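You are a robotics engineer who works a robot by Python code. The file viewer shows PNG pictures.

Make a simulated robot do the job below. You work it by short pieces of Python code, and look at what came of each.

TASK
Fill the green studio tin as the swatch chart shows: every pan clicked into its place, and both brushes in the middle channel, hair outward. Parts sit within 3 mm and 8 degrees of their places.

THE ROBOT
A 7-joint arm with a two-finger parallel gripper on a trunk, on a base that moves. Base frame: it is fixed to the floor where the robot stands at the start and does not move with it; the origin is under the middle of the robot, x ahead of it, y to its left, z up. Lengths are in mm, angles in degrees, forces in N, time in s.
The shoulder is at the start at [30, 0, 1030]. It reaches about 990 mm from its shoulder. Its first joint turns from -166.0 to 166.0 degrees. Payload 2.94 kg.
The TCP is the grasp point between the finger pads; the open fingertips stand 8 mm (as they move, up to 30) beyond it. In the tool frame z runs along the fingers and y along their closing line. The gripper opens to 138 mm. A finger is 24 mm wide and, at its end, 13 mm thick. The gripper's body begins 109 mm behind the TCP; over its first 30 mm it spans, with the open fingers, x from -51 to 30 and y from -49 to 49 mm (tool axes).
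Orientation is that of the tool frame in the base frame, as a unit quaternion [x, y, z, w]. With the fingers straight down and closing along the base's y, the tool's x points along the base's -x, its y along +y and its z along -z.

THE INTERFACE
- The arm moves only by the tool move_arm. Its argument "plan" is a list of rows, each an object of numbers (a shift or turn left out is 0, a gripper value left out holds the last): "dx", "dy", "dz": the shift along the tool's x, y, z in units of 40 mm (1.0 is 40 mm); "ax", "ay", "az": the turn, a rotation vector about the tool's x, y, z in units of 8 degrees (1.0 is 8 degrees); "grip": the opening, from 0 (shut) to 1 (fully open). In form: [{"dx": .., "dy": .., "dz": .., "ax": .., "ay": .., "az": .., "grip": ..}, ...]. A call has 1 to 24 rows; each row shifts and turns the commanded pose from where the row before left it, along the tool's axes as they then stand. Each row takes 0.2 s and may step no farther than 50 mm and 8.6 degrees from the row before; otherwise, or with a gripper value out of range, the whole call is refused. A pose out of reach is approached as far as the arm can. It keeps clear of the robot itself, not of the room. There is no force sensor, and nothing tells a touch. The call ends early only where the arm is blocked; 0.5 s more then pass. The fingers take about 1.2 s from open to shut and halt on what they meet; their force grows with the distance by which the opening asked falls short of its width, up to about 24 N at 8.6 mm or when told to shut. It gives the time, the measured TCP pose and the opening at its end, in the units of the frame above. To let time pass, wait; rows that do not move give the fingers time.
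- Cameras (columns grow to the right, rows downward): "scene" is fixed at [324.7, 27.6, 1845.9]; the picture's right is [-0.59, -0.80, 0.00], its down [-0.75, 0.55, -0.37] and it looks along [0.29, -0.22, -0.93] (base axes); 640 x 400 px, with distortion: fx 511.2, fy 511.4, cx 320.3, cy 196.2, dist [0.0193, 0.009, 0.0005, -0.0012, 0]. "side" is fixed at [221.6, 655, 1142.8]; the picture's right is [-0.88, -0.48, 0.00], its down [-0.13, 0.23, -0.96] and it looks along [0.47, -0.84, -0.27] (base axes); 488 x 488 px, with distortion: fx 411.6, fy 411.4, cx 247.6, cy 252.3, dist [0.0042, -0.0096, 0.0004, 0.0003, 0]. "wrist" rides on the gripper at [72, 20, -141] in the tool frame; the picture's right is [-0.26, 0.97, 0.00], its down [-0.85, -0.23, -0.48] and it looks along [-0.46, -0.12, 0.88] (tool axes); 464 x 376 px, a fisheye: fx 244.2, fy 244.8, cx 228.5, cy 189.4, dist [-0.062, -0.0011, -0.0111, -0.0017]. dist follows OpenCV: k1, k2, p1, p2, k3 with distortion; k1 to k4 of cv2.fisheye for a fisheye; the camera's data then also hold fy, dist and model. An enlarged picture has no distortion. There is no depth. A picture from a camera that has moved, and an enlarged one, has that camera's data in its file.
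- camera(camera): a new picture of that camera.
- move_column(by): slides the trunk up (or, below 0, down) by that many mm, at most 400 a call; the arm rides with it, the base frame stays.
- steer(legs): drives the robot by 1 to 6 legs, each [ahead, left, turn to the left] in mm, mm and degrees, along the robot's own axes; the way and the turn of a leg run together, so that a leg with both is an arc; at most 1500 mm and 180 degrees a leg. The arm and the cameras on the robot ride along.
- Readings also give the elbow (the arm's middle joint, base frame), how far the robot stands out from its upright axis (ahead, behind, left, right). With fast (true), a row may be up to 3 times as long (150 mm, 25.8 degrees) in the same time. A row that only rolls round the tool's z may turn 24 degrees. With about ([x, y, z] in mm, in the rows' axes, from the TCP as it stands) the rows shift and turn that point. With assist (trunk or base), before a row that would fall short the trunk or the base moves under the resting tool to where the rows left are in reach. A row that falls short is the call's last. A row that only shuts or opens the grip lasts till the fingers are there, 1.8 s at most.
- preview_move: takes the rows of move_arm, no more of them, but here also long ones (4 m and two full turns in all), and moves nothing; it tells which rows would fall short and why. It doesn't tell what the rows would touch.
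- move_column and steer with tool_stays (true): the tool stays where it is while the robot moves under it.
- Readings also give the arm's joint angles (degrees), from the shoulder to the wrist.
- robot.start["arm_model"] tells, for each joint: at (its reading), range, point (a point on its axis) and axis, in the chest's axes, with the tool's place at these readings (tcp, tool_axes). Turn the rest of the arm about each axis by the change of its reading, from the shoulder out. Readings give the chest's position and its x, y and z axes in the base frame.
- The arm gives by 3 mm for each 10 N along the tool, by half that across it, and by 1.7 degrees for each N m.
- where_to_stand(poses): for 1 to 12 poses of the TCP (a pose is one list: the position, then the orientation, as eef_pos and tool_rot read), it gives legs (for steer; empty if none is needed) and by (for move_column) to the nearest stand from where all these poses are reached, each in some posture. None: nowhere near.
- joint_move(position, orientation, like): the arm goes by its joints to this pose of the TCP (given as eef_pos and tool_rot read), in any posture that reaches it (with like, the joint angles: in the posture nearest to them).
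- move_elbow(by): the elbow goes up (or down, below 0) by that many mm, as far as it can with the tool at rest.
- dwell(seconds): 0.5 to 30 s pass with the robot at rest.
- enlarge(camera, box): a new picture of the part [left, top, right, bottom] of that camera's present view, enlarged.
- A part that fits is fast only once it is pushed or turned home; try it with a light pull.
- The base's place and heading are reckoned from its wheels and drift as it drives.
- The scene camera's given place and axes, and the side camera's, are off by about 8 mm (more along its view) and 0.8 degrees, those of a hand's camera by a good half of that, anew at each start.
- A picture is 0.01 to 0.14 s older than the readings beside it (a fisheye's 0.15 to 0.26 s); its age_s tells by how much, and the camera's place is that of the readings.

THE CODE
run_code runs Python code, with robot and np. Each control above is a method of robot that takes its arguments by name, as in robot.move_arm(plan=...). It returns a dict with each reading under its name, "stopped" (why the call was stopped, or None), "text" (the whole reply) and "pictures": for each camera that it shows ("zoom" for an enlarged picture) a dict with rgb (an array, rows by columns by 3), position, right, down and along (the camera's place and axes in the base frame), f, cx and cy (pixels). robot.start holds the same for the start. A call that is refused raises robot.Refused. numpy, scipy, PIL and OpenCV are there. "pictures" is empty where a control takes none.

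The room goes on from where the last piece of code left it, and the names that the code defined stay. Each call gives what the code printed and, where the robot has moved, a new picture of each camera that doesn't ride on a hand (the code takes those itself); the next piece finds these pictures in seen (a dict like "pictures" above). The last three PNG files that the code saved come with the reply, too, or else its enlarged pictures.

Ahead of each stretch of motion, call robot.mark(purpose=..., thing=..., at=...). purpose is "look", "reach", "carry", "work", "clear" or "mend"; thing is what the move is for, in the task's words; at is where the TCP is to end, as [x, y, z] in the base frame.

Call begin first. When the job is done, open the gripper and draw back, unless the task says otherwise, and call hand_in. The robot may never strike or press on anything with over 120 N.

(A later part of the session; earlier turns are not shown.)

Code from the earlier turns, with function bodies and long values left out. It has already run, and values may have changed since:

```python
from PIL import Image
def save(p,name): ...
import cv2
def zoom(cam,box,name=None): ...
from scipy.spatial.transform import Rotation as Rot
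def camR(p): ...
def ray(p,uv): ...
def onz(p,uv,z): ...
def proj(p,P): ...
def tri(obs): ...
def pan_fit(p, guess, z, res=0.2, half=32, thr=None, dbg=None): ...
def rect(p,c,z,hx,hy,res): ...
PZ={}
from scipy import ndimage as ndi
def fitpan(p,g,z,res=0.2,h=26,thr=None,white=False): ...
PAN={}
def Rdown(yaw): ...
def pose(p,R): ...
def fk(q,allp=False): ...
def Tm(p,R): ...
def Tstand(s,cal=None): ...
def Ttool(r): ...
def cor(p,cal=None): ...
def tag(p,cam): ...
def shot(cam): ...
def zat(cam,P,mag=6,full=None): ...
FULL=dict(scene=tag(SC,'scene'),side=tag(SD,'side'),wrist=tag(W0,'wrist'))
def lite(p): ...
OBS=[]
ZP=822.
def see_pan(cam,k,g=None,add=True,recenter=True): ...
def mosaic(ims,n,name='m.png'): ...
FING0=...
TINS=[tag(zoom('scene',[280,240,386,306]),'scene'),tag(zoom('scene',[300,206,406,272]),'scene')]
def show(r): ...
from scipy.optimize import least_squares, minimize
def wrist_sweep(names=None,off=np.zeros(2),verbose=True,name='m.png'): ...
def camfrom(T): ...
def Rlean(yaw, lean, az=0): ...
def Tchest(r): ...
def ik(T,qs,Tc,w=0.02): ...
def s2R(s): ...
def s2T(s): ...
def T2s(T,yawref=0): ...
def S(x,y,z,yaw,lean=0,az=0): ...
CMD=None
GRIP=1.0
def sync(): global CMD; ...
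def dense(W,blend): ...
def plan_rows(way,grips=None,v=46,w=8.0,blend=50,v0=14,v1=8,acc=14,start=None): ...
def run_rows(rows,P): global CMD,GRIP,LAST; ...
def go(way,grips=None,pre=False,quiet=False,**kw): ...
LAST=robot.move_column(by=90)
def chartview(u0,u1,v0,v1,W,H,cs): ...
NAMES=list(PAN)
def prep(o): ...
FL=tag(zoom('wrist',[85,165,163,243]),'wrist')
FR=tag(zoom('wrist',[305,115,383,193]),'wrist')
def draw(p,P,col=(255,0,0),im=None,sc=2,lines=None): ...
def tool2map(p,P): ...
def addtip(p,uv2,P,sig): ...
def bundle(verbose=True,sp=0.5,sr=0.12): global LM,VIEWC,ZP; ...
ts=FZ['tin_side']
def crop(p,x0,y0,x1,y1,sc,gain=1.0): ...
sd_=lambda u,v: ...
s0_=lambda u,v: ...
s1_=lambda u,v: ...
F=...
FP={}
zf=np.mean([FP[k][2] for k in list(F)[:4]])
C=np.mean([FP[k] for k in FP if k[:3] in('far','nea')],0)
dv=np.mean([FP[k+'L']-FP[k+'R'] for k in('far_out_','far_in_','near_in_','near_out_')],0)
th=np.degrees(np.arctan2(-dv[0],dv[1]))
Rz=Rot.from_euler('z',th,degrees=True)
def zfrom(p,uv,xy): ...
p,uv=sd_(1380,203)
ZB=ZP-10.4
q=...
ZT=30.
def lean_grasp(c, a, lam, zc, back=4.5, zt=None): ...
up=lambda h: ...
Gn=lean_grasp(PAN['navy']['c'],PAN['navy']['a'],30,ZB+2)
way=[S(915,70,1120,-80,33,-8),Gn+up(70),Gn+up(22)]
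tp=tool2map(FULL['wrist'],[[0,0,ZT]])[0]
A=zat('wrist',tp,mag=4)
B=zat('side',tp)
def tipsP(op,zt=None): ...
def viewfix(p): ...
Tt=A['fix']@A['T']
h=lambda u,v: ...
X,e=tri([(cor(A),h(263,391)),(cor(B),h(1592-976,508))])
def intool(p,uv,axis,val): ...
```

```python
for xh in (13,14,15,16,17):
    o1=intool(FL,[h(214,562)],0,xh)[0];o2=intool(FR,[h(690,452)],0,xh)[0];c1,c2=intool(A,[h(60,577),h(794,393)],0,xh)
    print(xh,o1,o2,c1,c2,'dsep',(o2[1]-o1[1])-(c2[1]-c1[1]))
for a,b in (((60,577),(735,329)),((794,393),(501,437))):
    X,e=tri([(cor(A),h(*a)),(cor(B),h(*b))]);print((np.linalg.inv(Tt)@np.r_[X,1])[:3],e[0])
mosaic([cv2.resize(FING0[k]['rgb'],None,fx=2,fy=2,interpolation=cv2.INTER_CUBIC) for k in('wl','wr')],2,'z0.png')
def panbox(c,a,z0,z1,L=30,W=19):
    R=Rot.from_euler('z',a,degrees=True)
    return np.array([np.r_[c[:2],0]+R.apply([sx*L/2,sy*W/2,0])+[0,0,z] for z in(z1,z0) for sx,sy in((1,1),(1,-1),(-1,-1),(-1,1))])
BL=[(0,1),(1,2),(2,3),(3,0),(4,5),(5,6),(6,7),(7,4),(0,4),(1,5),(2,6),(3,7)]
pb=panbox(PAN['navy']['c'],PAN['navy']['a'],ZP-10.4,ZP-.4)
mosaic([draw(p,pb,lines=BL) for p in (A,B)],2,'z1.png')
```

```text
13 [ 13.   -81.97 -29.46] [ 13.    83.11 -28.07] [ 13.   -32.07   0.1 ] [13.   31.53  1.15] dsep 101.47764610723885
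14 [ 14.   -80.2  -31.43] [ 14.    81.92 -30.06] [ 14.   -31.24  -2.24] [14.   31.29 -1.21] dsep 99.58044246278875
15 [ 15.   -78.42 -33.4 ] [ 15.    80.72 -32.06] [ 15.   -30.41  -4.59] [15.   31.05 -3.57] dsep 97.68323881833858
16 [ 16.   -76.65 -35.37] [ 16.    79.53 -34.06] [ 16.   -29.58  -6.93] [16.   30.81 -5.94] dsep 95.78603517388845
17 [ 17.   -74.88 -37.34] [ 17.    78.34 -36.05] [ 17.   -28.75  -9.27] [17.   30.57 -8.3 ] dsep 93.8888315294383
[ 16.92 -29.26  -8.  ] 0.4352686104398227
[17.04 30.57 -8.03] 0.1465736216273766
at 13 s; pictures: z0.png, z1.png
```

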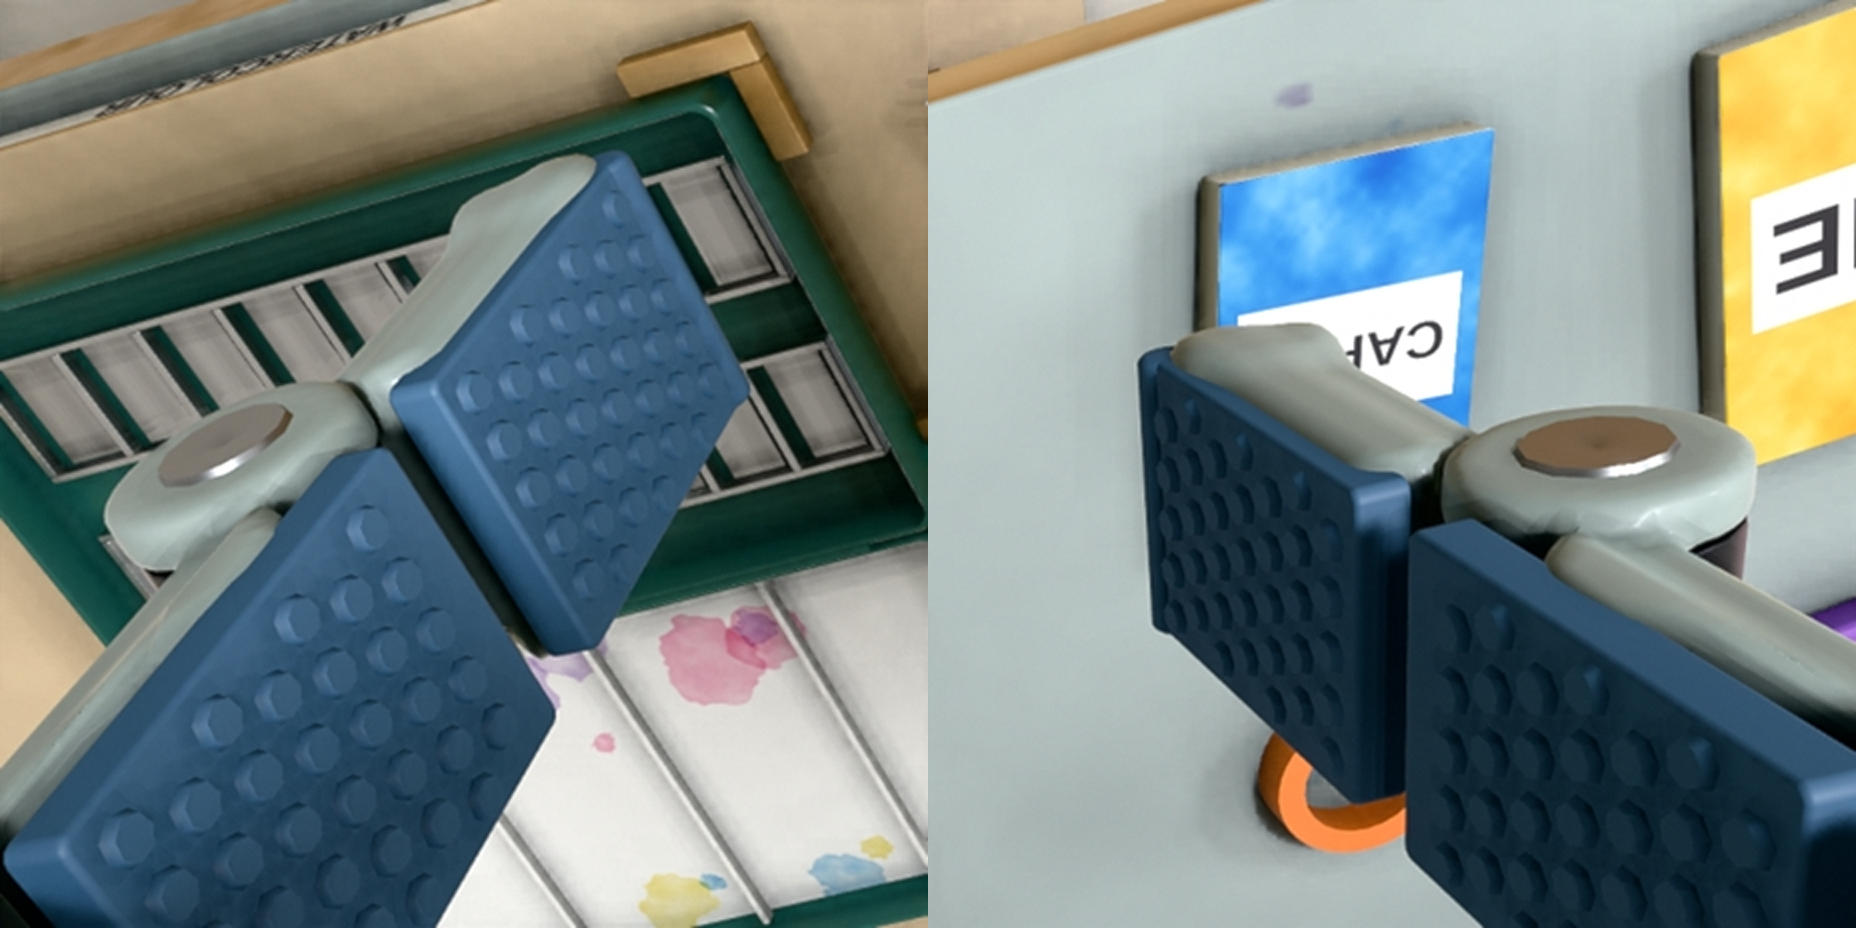

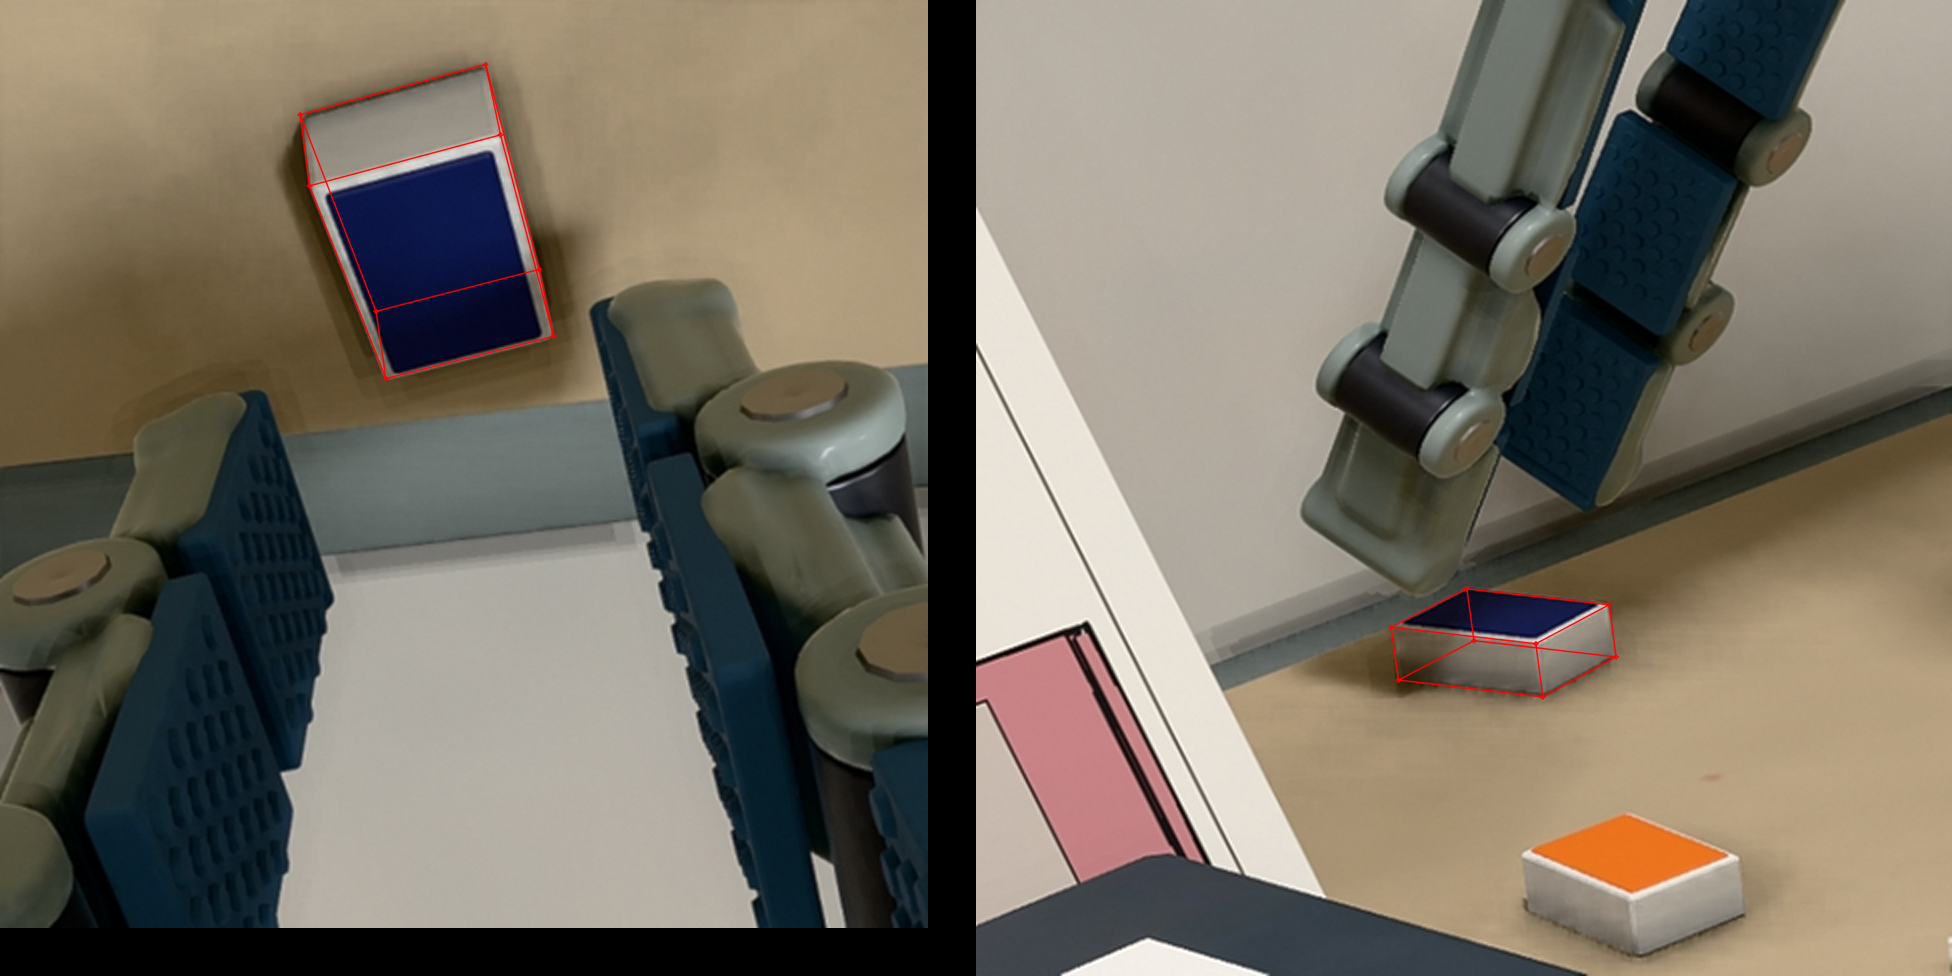

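```python
for k in('wl','wr'):FING0[k]['fix']=viewfix(FING0[k])
T0t=FING0['wl']['fix']@FING0['wl']['T']
for k,a,b in (('wl',(225,445),(865,405)),('wr',(669,447),(416,461)),('wl',(622,151),(806,731)),('wl',(751,398),(607,722)),('wr',(208,354),(426,862))):
    X,e=tri([(cor(FING0[k]),h(*a)),(cor(FING0['side']),h(*b))]);print((np.linalg.inv(T0t)@np.r_[X,1])[:3],e[0])
for xh in (13,15,17):print(intool(FING0['wl'],[h(225,445)],0,xh),intool(FING0['wr'],[h(669,447)],0,xh))
A6=zat('wrist',tp);A6['fix']=A['fix']
Image.fromarray(crop(A6,0,0,464,464,3,1.5)).save('z0.png')
Image.fromarray(crop(B,140,120,400,360,5,1.5)).save('z1.png')
```

```text
[ 13.96 -82.88 -29.39] 0.42976077051151734
[ 14.2   82.12 -29.03] 0.6261818462944289
[ 12.66 -70.45   8.16] 0.1981311399159885
[-11.87 -70.63   8.26] 0.007246916439378622
[12.72 68.81  8.88] 0.545294232017319
[[ 13.   -85.39 -26.59]] [[ 13.    84.   -25.29]]
[[ 15.   -81.84 -30.53]] [[ 15.    81.62 -29.28]]
[[ 17.   -78.29 -34.48]] [[ 17.    79.23 -33.27]]
at 13 s; pictures: z0.png, z1.png
```

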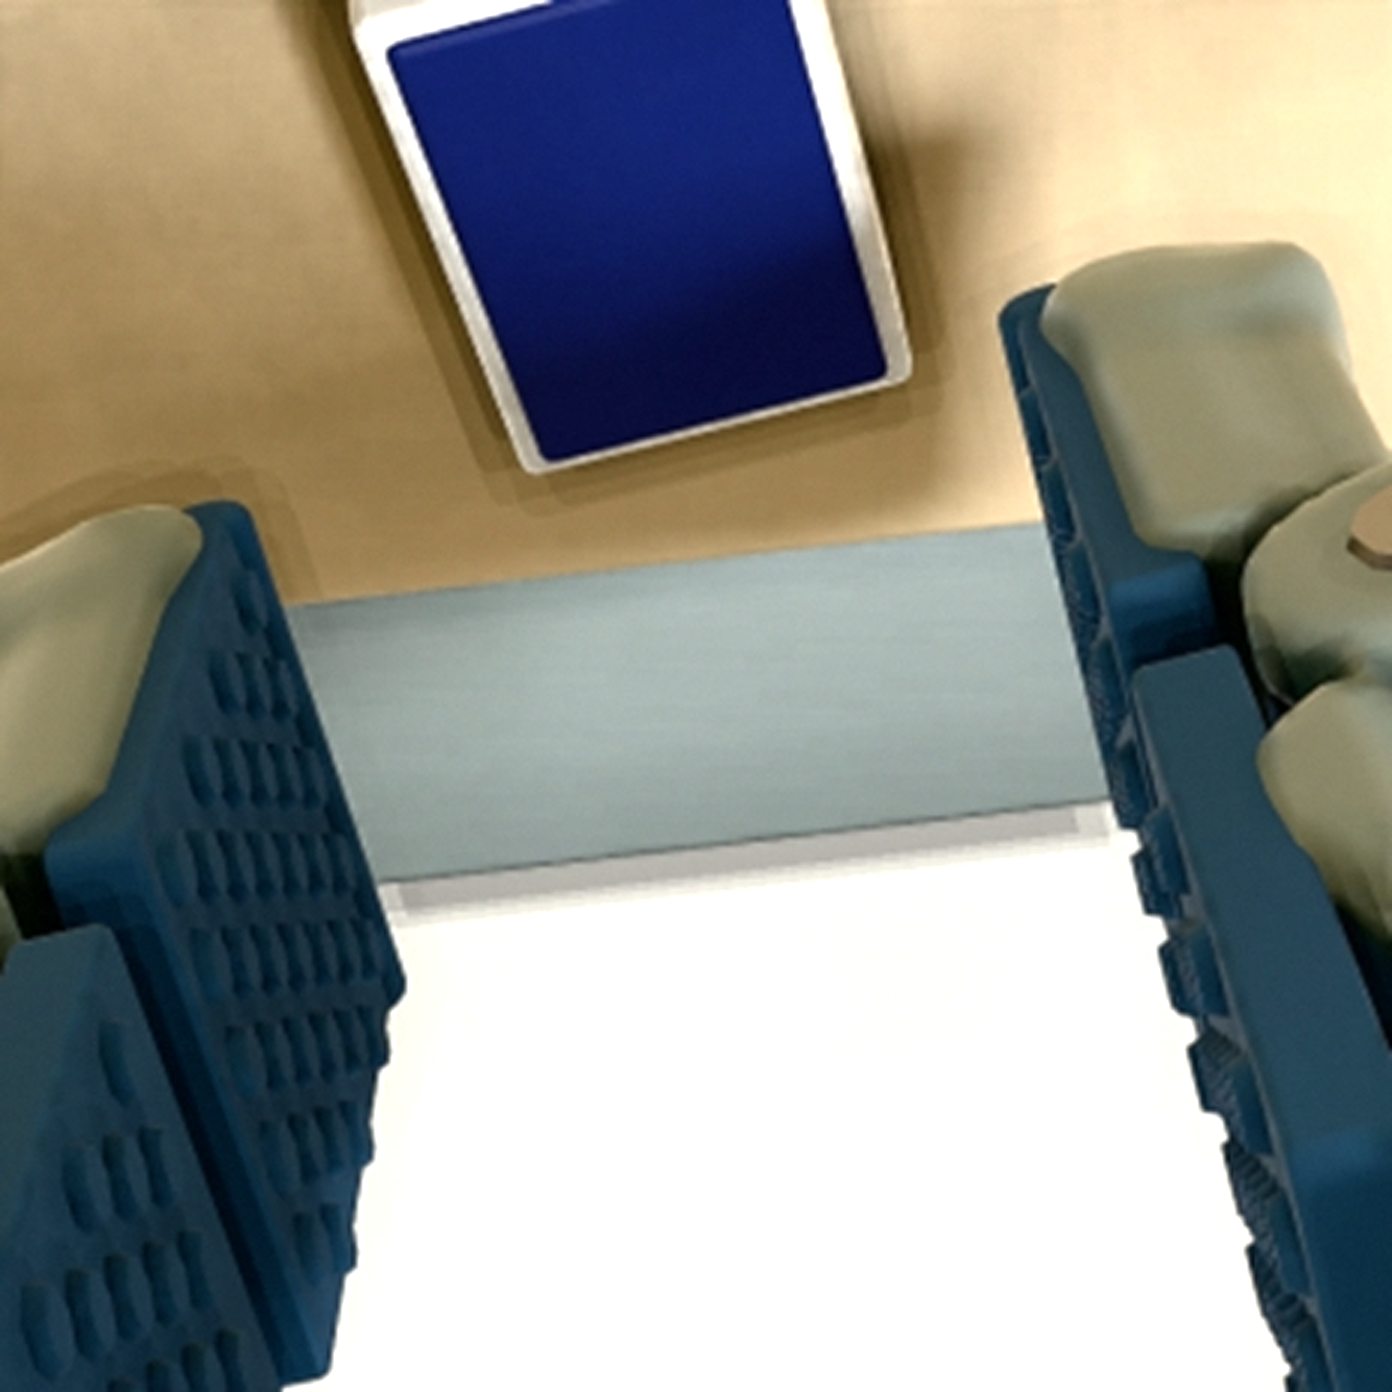

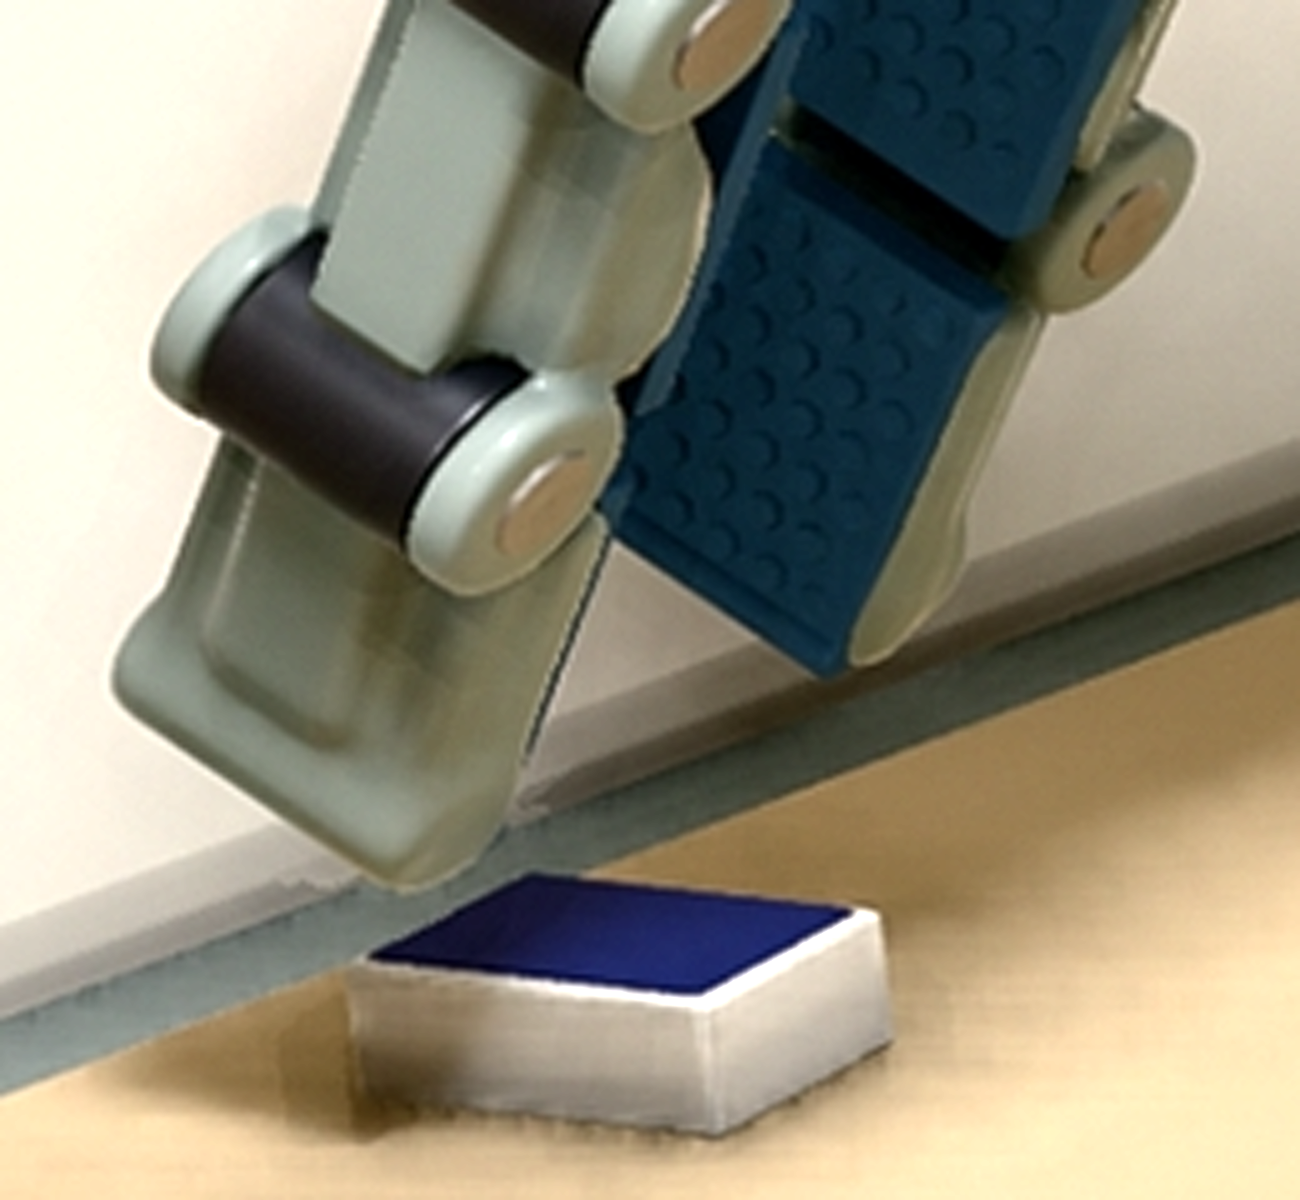

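```python
sync()
ZB=ZP-10.4
d6=lambda x=0,y=0,z=0,yaw=0,lx=0,ly=0:np.array([x,y,z,yaw,lx,ly],float)
def grip(mm):
    global LAST,GRIP
    GRIP=mm/138.;LAST=robot.move_arm(plan=[dict(grip=GRIP)]);return LAST
go([CMD+d6(0.3,2.6,-22)],v0=10,v1=5,acc=6)
r=grip(14);show(r)
def both(P=None,mag=5,name='z0.png',gain=1.2):
    FULL['wrist']=shot('wrist')
    P=tool2map(FULL['wrist'],[[0,0,ZT]])[0] if P is None else P
    A=zat('wrist',P,mag=mag);B=zat('side',P)
    mosaic([crop(p,0,0,500,500,2,gain) for p in(A,B)],2,name);return A,B
A,B=both()
```

```text
t 14.0 n 3 cmd [961.7  148.6  847.3   14.15  28.87   7.32] err [-2.4   1.1  -0.6   0.   -0.11 -0.01] open 32.4 q [5.1, 76.5, 17.1, 35.2, -11.0, 40.6, -12.9] chest [100.3, 116.2, 1119.9]
t 14.7 pos [959.5, 149.6, 846.6] rot [-0.119, 0.959, 0.032, 0.254] open 19.4 q [5.1, 76.5, 17.1, 35.2, -11.0, 40.6, -12.9] stop None
at 15 s; pictures: scene, side, z0.png
```

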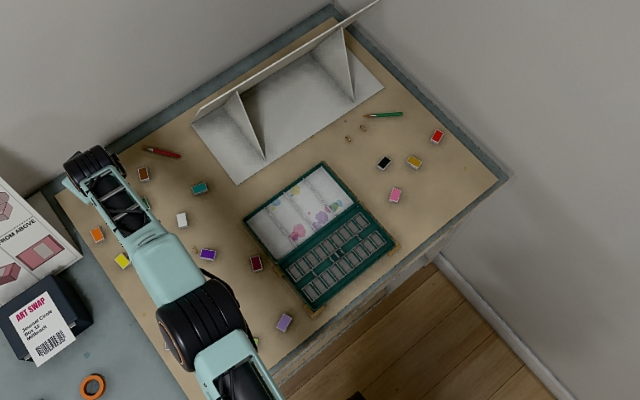

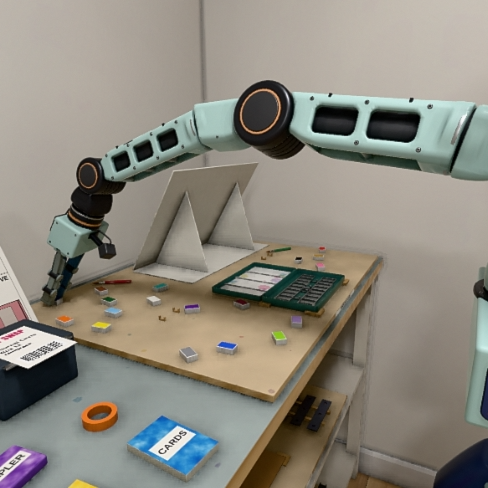

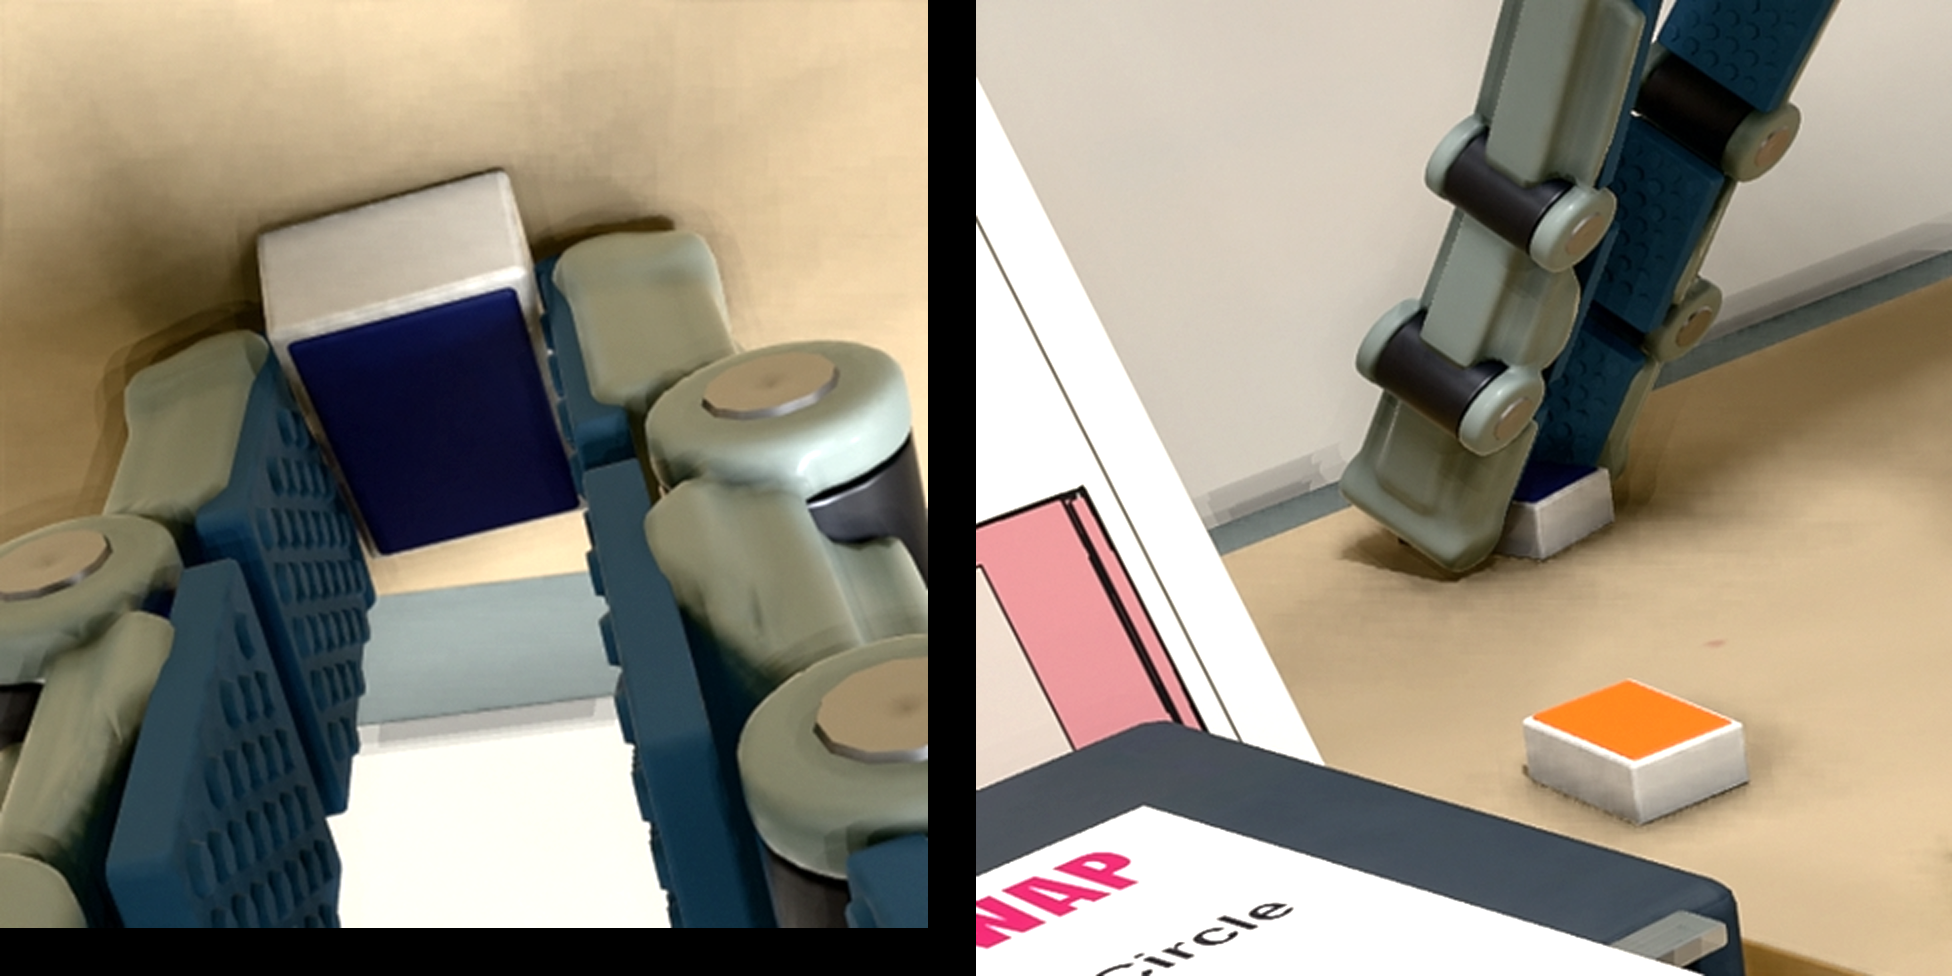

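```python
def meas(): return T2s(Ttool(LAST),CMD[3])
m=meas();print(m)
PAN['navy']['gone']=True
off=np.r_[PAN['navy']['c'],0]-np.r_[m[:2],0]
Rz=Rot.from_euler('z',2-m[3],degrees=True)
p=np.r_[610,80,m[2]+0.8]-Rz.apply(off)
G=S(*p,2,np.hypot(*m[4:]),2)
way=[CMD+d6(-10,-2,45),G+d6(15,3,45),G+up(3)]
robot.mark(purpose='carry',thing='navy pan',at=list(map(float,G[:3])))
r=go(way,blend=60,v1=5,acc=12)
A,B=both()
print(G)
```

```text
[959.5  149.6  846.6   14.15  28.76   7.31]
t 17.8 n 13 cmd [602.67  80.59 850.4    2.    29.66   1.04] err [-4.77  0.91 -2.1  -0.22  0.12 -0.11] open 19.4 q [12.6, 30.5, 6.0, 134.7, -7.7, -14.5, -2.1] chest [100.4, 116.3, 1119.9]
[602.67  80.59 847.4    2.    29.66   1.04]
at 18 s; pictures: scene, side, z0.png
```

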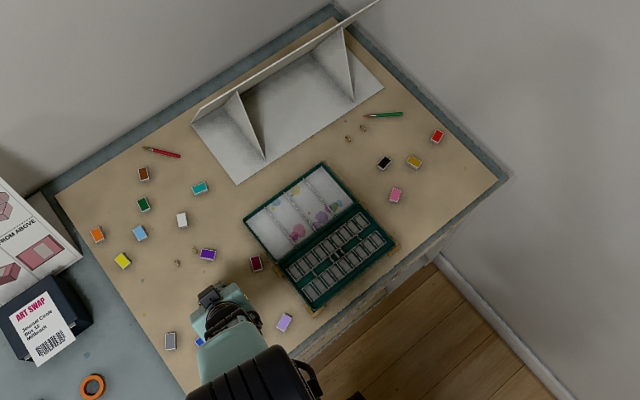

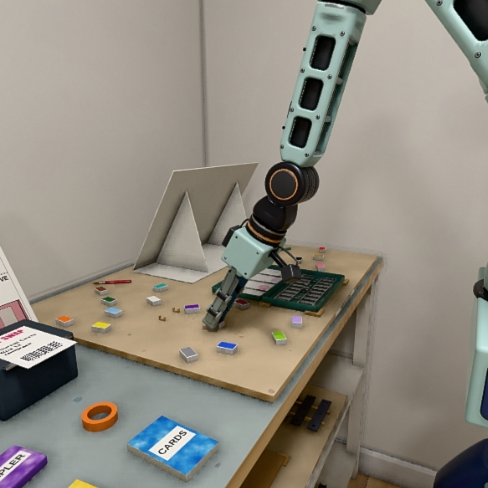

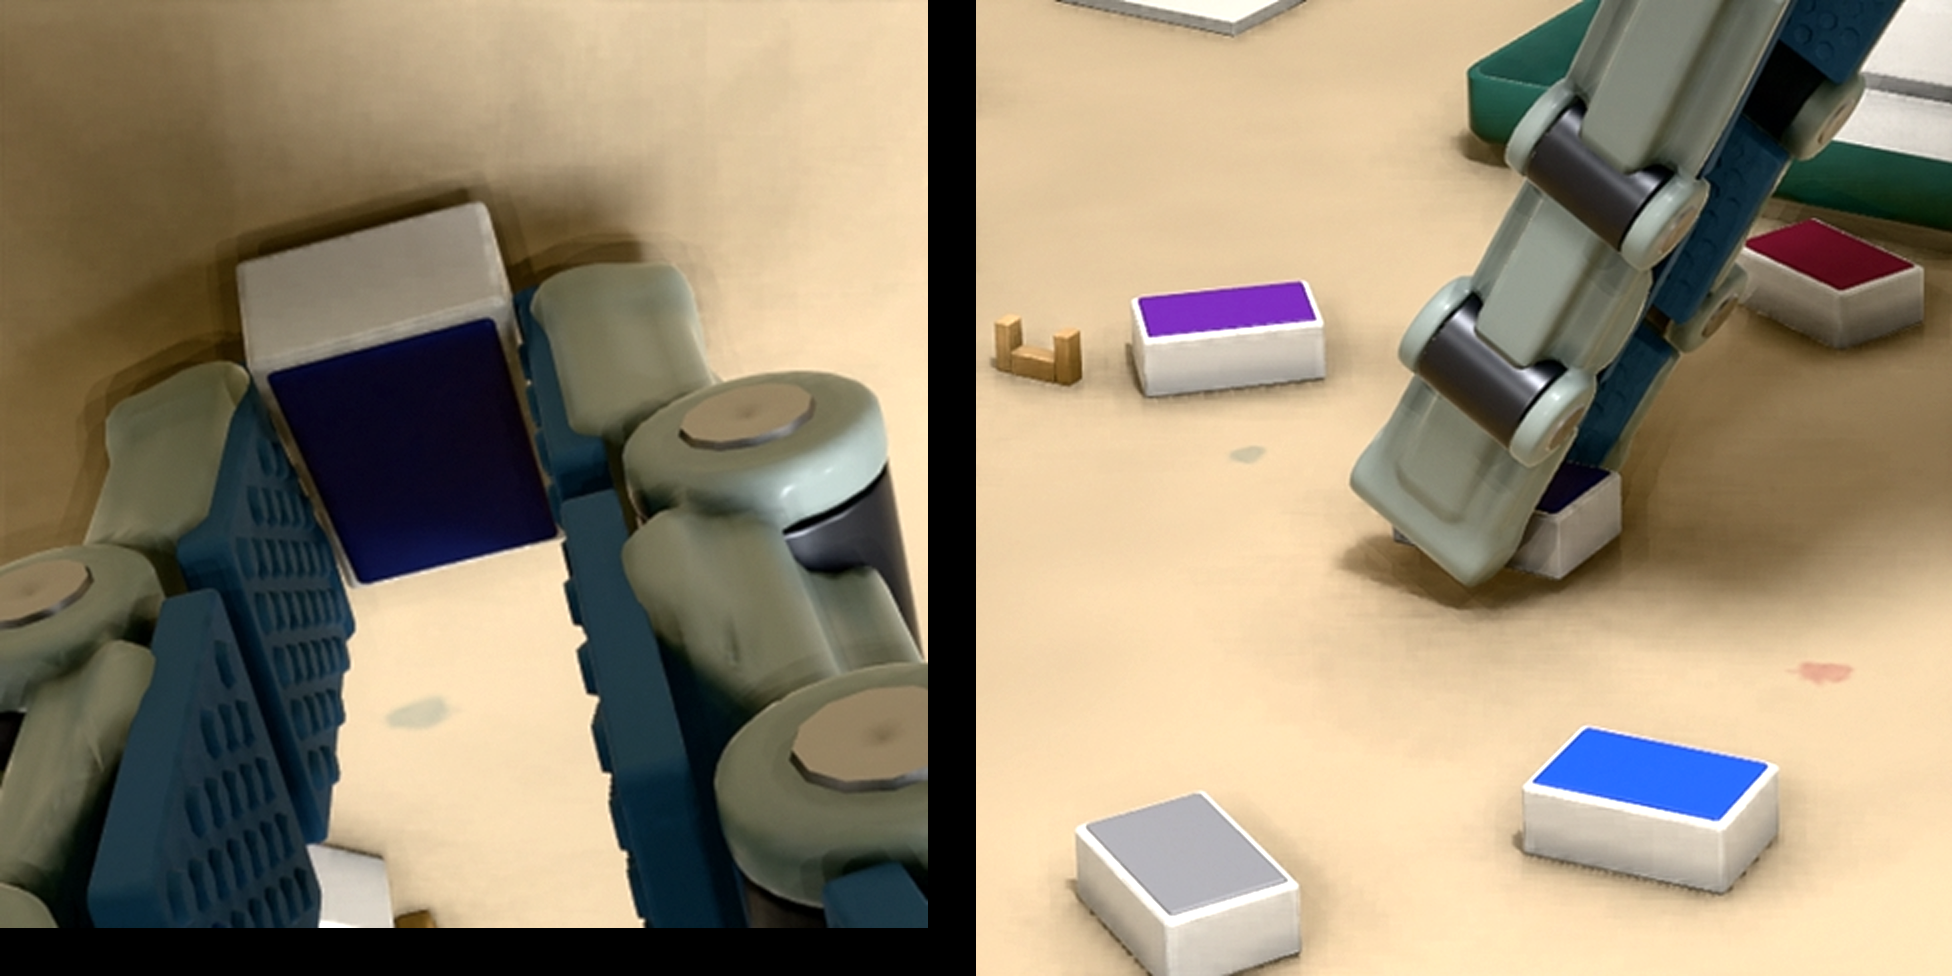

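```python
m=meas();c=m[:2]+Rz.apply(off)[:2];print(c)
go([CMD+up(-1.6)],quiet=True)
grip(30)
H=S(c[0],c[1],ZP+29.5+9,-88)
robot.mark(purpose='reach',thing='navy pan',at=list(map(float,(H+up(-13))[:3])))
e=meas()-CMD;print(e)
r=go([CMD+d6(0,0,28),H+d6(0,0,14),H],[36/138,42/138,42/138],blend=14,v1=5)
A,B=both()
PAN['navy']['now']=c
```

```text
[605.23  80.91]
[-4.77  0.91 -1.9  -0.22  0.12 -0.11]
t 22.9 n 16 cmd [605.23  80.91 861.08 -88.     0.     0.  ] err [-3.73  2.19 -4.18 -0.06  0.    0.  ] open 41.6 q [-10.9, 37.3, -19.1, 108.2, 18.9, 37.7, 68.4] chest [100.5, 116.1, 1119.9]
at 23 s; pictures: scene, side, z0.png
```

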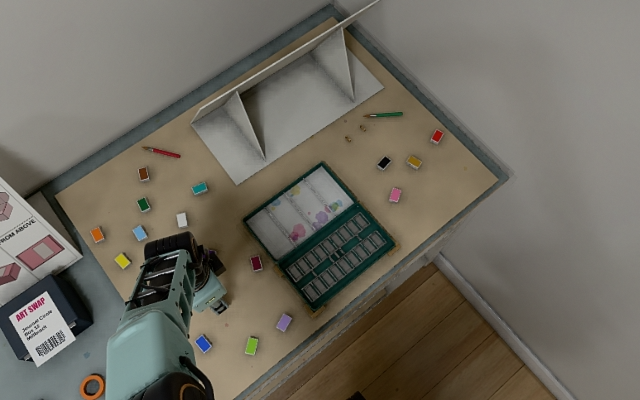

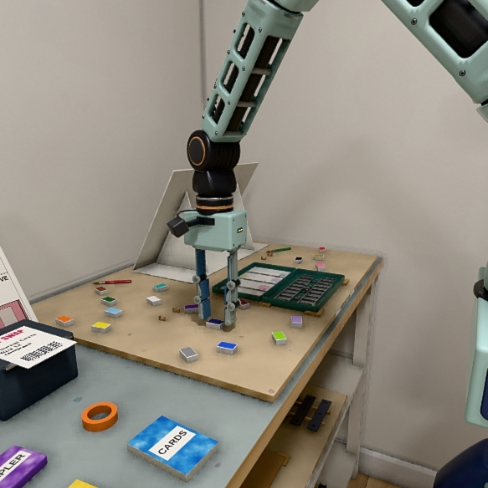

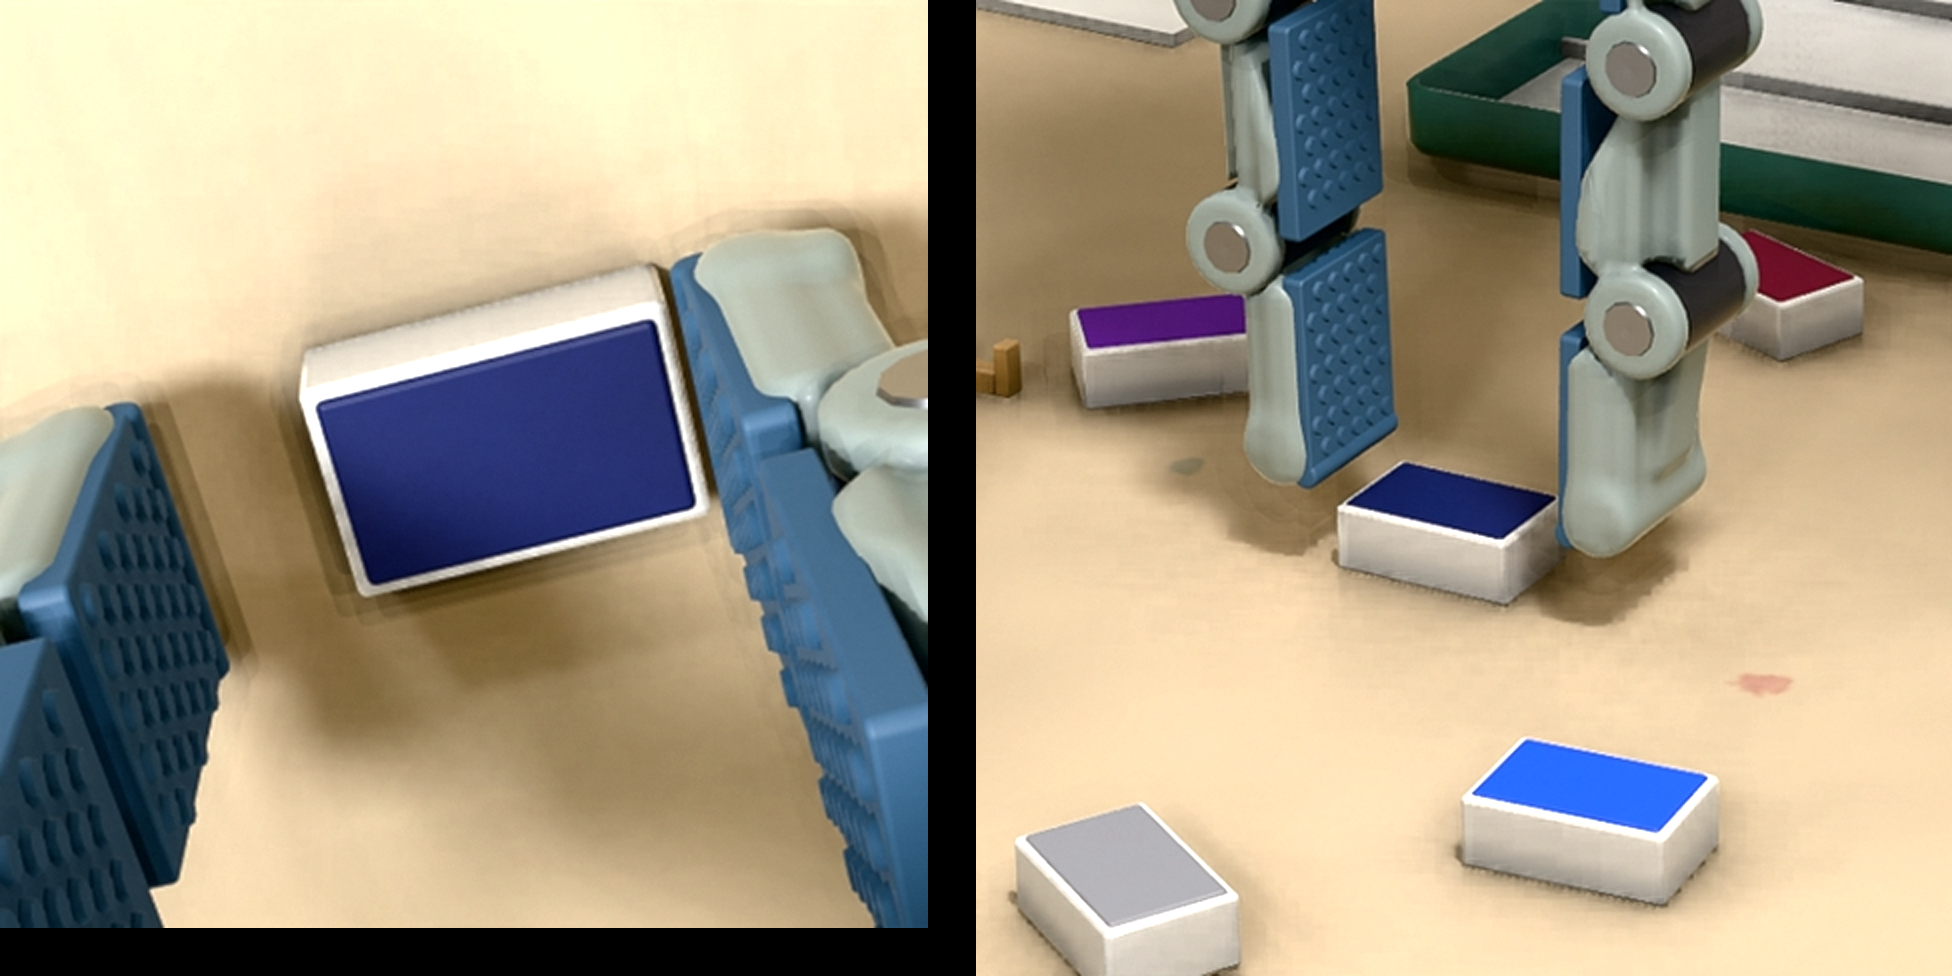

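```python
wrist_sweep(['blue','grey','lime','lav','wine','purple','white','sky','yellow','teal'])
obs,e=bundle()
A['fix']=viewfix(A);Tt=A['fix']@A['T']
for a,b in (((137,405),(584,543)),((672,262),(329,489))):
    X,e=tri([(cor(A),h(*a)),(cor(B),h(*b))]);print((np.linalg.inv(Tt)@np.r_[X,1])[:3],e[0],X)
for z in (28,29,30,31):print(intool(A,[h(137,405),h(672,262),h(231,667)],2,z).ravel())
PL,PW,PH=27.6,16.6,0.4
def sample(im,uv):
    uv=np.asarray(uv,np.float32)
    return cv2.remap(im,uv[...,0],uv[...,1],cv2.INTER_LINEAR,borderMode=cv2.BORDER_REPLICATE)
def paint_edges(q,T,rng=0.9,n=14,white=False):
    # q: corrected picture, T: pose of the paint's top centre (x = long axis); returns edge pixels with their model points
    im=cv2.GaussianBlur(q['rgb'].astype(np.float32),(0,0),0.8);H,W=im.shape[:2]
    ol=(np.linalg.inv(T)@np.r_[q['position'],1])[:3];out=[]
    L,Wd=(PL,PW) if not white else (29.6,18.6)
    for nx,ny in((1,0),(-1,0),(0,1),(0,-1)):
        nn=np.array([nx,ny,0.]);tt=np.array([-ny,nx,0.]);hn=(L if nx else Wd)/2;ht=(Wd if nx else L)/2-2
        facing=(ol-nn*hn)@nn>0
        if white and facing: z=-10.2
        else: z=-PH if (facing or white) else 0
        for t in np.linspace(-ht,ht,n):
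            s=np.arange(-rng-.3,rng+.3,0.04);P0=nn*hn+tt*t+[0,0,z]
            P=(P0+s[:,None]*nn)@T[:3,:3].T+T[:3,3];uv=proj(q,P)
            if uv.min()<2 or uv[:,0].max()>W-3 or uv[:,1].max()>H-3:continue
            pr=sample(im,uv[None])[0];g=ndi.gaussian_filter1d(pr,2.0,axis=0,order=1)
            gm=g.sum(1) if not white else -(g[:,2]-0.6*g[:,0])*3
            gm[:6]=0;gm[-6:]=0
            i=int(np.argmax(gm))
            if gm[i]<1.5:continue
            lo=max(i-8,0);w=np.clip(gm[lo:i+9]-0.5*gm[i],0,None);si=(w*s[lo:i+9]).sum()/w.sum()
            out.append((P0,nn,tt,proj(q,[(P0+si*nn)@T[:3,:3].T+T[:3,3]])[0]))
    return out
def edge_res(q,T,E,d=None):
    d=ray(q,[e[3] for e in E]) if d is None else d
    P=np.array([e[0] for e in E]);N=np.array([e[1] for e in E]);Ti=np.linalg.inv(T)
    o=(Ti@np.r_[q['position'],1])[:3];dl=d@Ti[:3,:3].T
    X=o+dl*((P[:,2]-o[2])/dl[:,2])[:,None]
    return ((X-P)*N).sum(1)
def dT(T,v):
    U=T.copy();U[:3,:3]=T[:3,:3]@Rot.from_rotvec(np.radians(v[3:6])).as_matrix();U[:3,3]=T[:3,3]+v[:3];return U
def fit_paint(qs,T,prior=(5,5,2,.3,.3,5),white=False,rngs=(1.2,0.6,0.4)):
    prior=np.array(prior,float);v=np.zeros(6)
    for rng in rngs:
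        Es=[paint_edges(q,dT(T,v),rng,white=white) for q in qs];ds=[ray(q,[e[3] for e in E]) if E else None for q,E in zip(qs,Es)]
        sg=[0.06 if q['cam']=='wrist' else (0.15 if q['cam']=='scene' else 0.5) for q in qs]
        f=lambda v:np.concatenate([edge_res(q,dT(T,v),E,d)/s for q,E,d,s in zip(qs,Es,ds,sg) if E]+[v/prior])
        s=least_squares(f,v,loss='cauchy',f_scale=2);v=s.x
    rs=[edge_res(q,dT(T,v),E,d) for q,E,d in zip(qs,Es,ds) if E]
    return dT(T,v),dict(n=[len(r) for r in rs],med=[float(np.median(np.abs(r)).round(3)) for r in rs],E=Es,rs=rs)
def Tpan(c,a,z): return Tm(np.r_[c[:2],z],Rot.from_euler('z',a,degrees=True))
def pstr(T): return np.r_[T[:3,3],Rot.from_matrix(T[:3,:3]).as_euler('ZYX',degrees=True)]
q=cor(A);c,a,s,_=fitpan(q,PAN['navy']['now'],ZP);print(c,a,s)
T,i=fit_paint([q],Tpan(c,a,ZP),prior=(5,5,.01,.01,.01,5));print(pstr(T),i['n'],i['med'],[i['rs'][0][j*14:j*14+14].mean().round(3) for j in range(4)])
T,i=fit_paint([q],Tpan(c,a,ZP));print(pstr(T),i['n'],i['med'],[i['rs'][0][j*14:j*14+14].mean().round(3) for j in range(4)])
c,a,s,_=fitpan(cor(B),PAN['navy']['now'],ZP);print('side',c,a,s, Tt[:3,3])
```

```text
blue [-0.27  2.49] -0.1 [27.11 16.15]
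lime [-0.57  2.46] 0.2 [27.26 16.47]
wine [-0.46  2.91] 0.4 [27.22 16.35]
purple [-0.86  2.82] -0.4 [27.31 16.34]
white [-2.2   3.14] -0.8 [28.85 17.05]
sky [-2.46  2.22] -0.9 [27.01 16.35]
yellow [-1.62  1.69] -0.3 [26.53 15.88]
teal [-3.1   4.25] -0.0 [26.05 15.29]
cams
 [[-6.24 -0.05  1.68 -0.24 -0.42 -0.27]
 [-6.94  5.8   3.49 -0.07 -0.1   0.17]
 [-2.02 -2.81  2.25  0.05 -0.7  -0.28]] 
sd
 [[1.71 1.84 1.39 0.09 0.1  0.07]
 [0.82 0.89 0.48 0.02 0.02 0.07]
 [0.24 0.29 0.32 0.07 0.06 0.08]] 
stands [-2.25 -1.83  0.09  0.    0.    0.    0.    0.   -0.    0.   -0.    0.  ] ZP 822.34 +- 0.48 xy sd [0.54 0.43]
rms 0 0.09; rms 1 0.13; rms 2 0.13; tool [0.81 0.79 0.2  0.29 0.58 0.79 0.57 1.16]
[   0.   380.2  138.6 1097.6] [-0.03 -0.03 -1.38  0.   -0.05  0.01] 12
[   1.   481.7  255.3 1097.7] [ 0.62  0.94 -0.15 -0.08  0.06 -0.14] 13
[   1.   482.   256.4 1187.2] [ 0.1  -0.65  0.24  0.03 -0.11 -0.07] 13
[  1.  601.5  83.1 856.9] [ 0.07 -1.6   0.37 -0.04 -0.3   0.05] 8
[   1.   895.   -54.7 1205.1] [-1.82  0.26  0.84  0.2   0.37  0.12] 15
[  1.  961.4 146.  869.3] [ 0.32  0.49 -0.33 -0.    0.05  0.04] 4
[ 11.89 -22.98  30.79] 0.18185191239176762 [578.35  92.56 826.36]
[12.92 20.3  30.73] 0.52679827433549 [621.56  95.1  826.64]
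[ 12.98 -22.2   28.    13.49  19.83  28.   -10.59 -21.96  28.  ]
[ 12.64 -22.43  29.    13.15  19.86  29.   -11.07 -22.18  29.  ]
[ 12.29 -22.66  30.    12.81  19.88  30.   -11.56 -22.41  30.  ]
[ 11.95 -22.89  31.    12.47  19.9   31.   -12.04 -22.64  31.  ]
[606.5  80.8] -6.031829895485146 [26.45 15.62]
[605.63  80.31 822.35   1.84   0.    -0.  ] [56] [0.076] [np.float64(0.092), np.float64(0.158), np.float64(0.056), np.float64(0.055)]
[605.67  80.93 823.87   1.83   0.03   0.23] [56] [0.006] [np.float64(0.004), np.float64(0.004), np.float64(-0.005), np.float64(-0.005)]
side [605.85  80.64] -1.8828714358836578 [26.74 16.03] [601.57  81.5  857.27]
at 23 s; pictures: m.png
```

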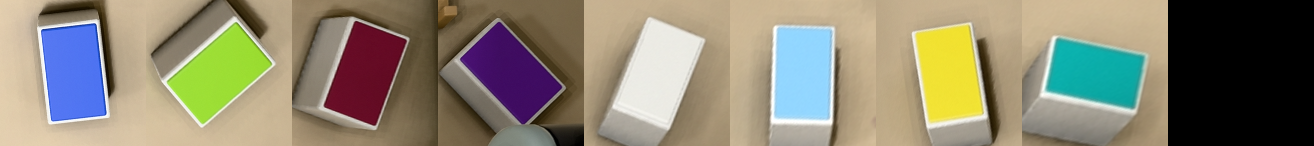

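```python
PL,PW=27.85,16.75;ZT=30.8
m0=meas()
r=go([CMD+d6(4.5,-1,-2),CMD+d6(5.6,-1.1,-8.6)],v0=5,v1=3,acc=3,blend=3)
print(meas()-m0)
r=grip(25);show(r)
A,B=both()
```

```text
t 23.7 n 3 cmd [610.83  79.81 852.48 -88.     0.     0.  ] err [-3.83  1.59 -2.08  0.11  0.    0.  ] open 41.6 q [-10.4, 38.7, -18.7, 107.0, 19.3, 37.4, 68.0] chest [100.5, 116.2, 1119.9]
[ 5.5  -1.7  -6.5   0.16  0.    0.  ]
t 24.5 pos [607.0, 81.4, 850.4] rot [0.694, 0.72, 0.0, 0.0] open 29.9 q [-10.4, 38.8, -18.7, 107.0, 19.3, 37.3, 68.0] stop None
at 25 s; pictures: scene, side, z0.png
```

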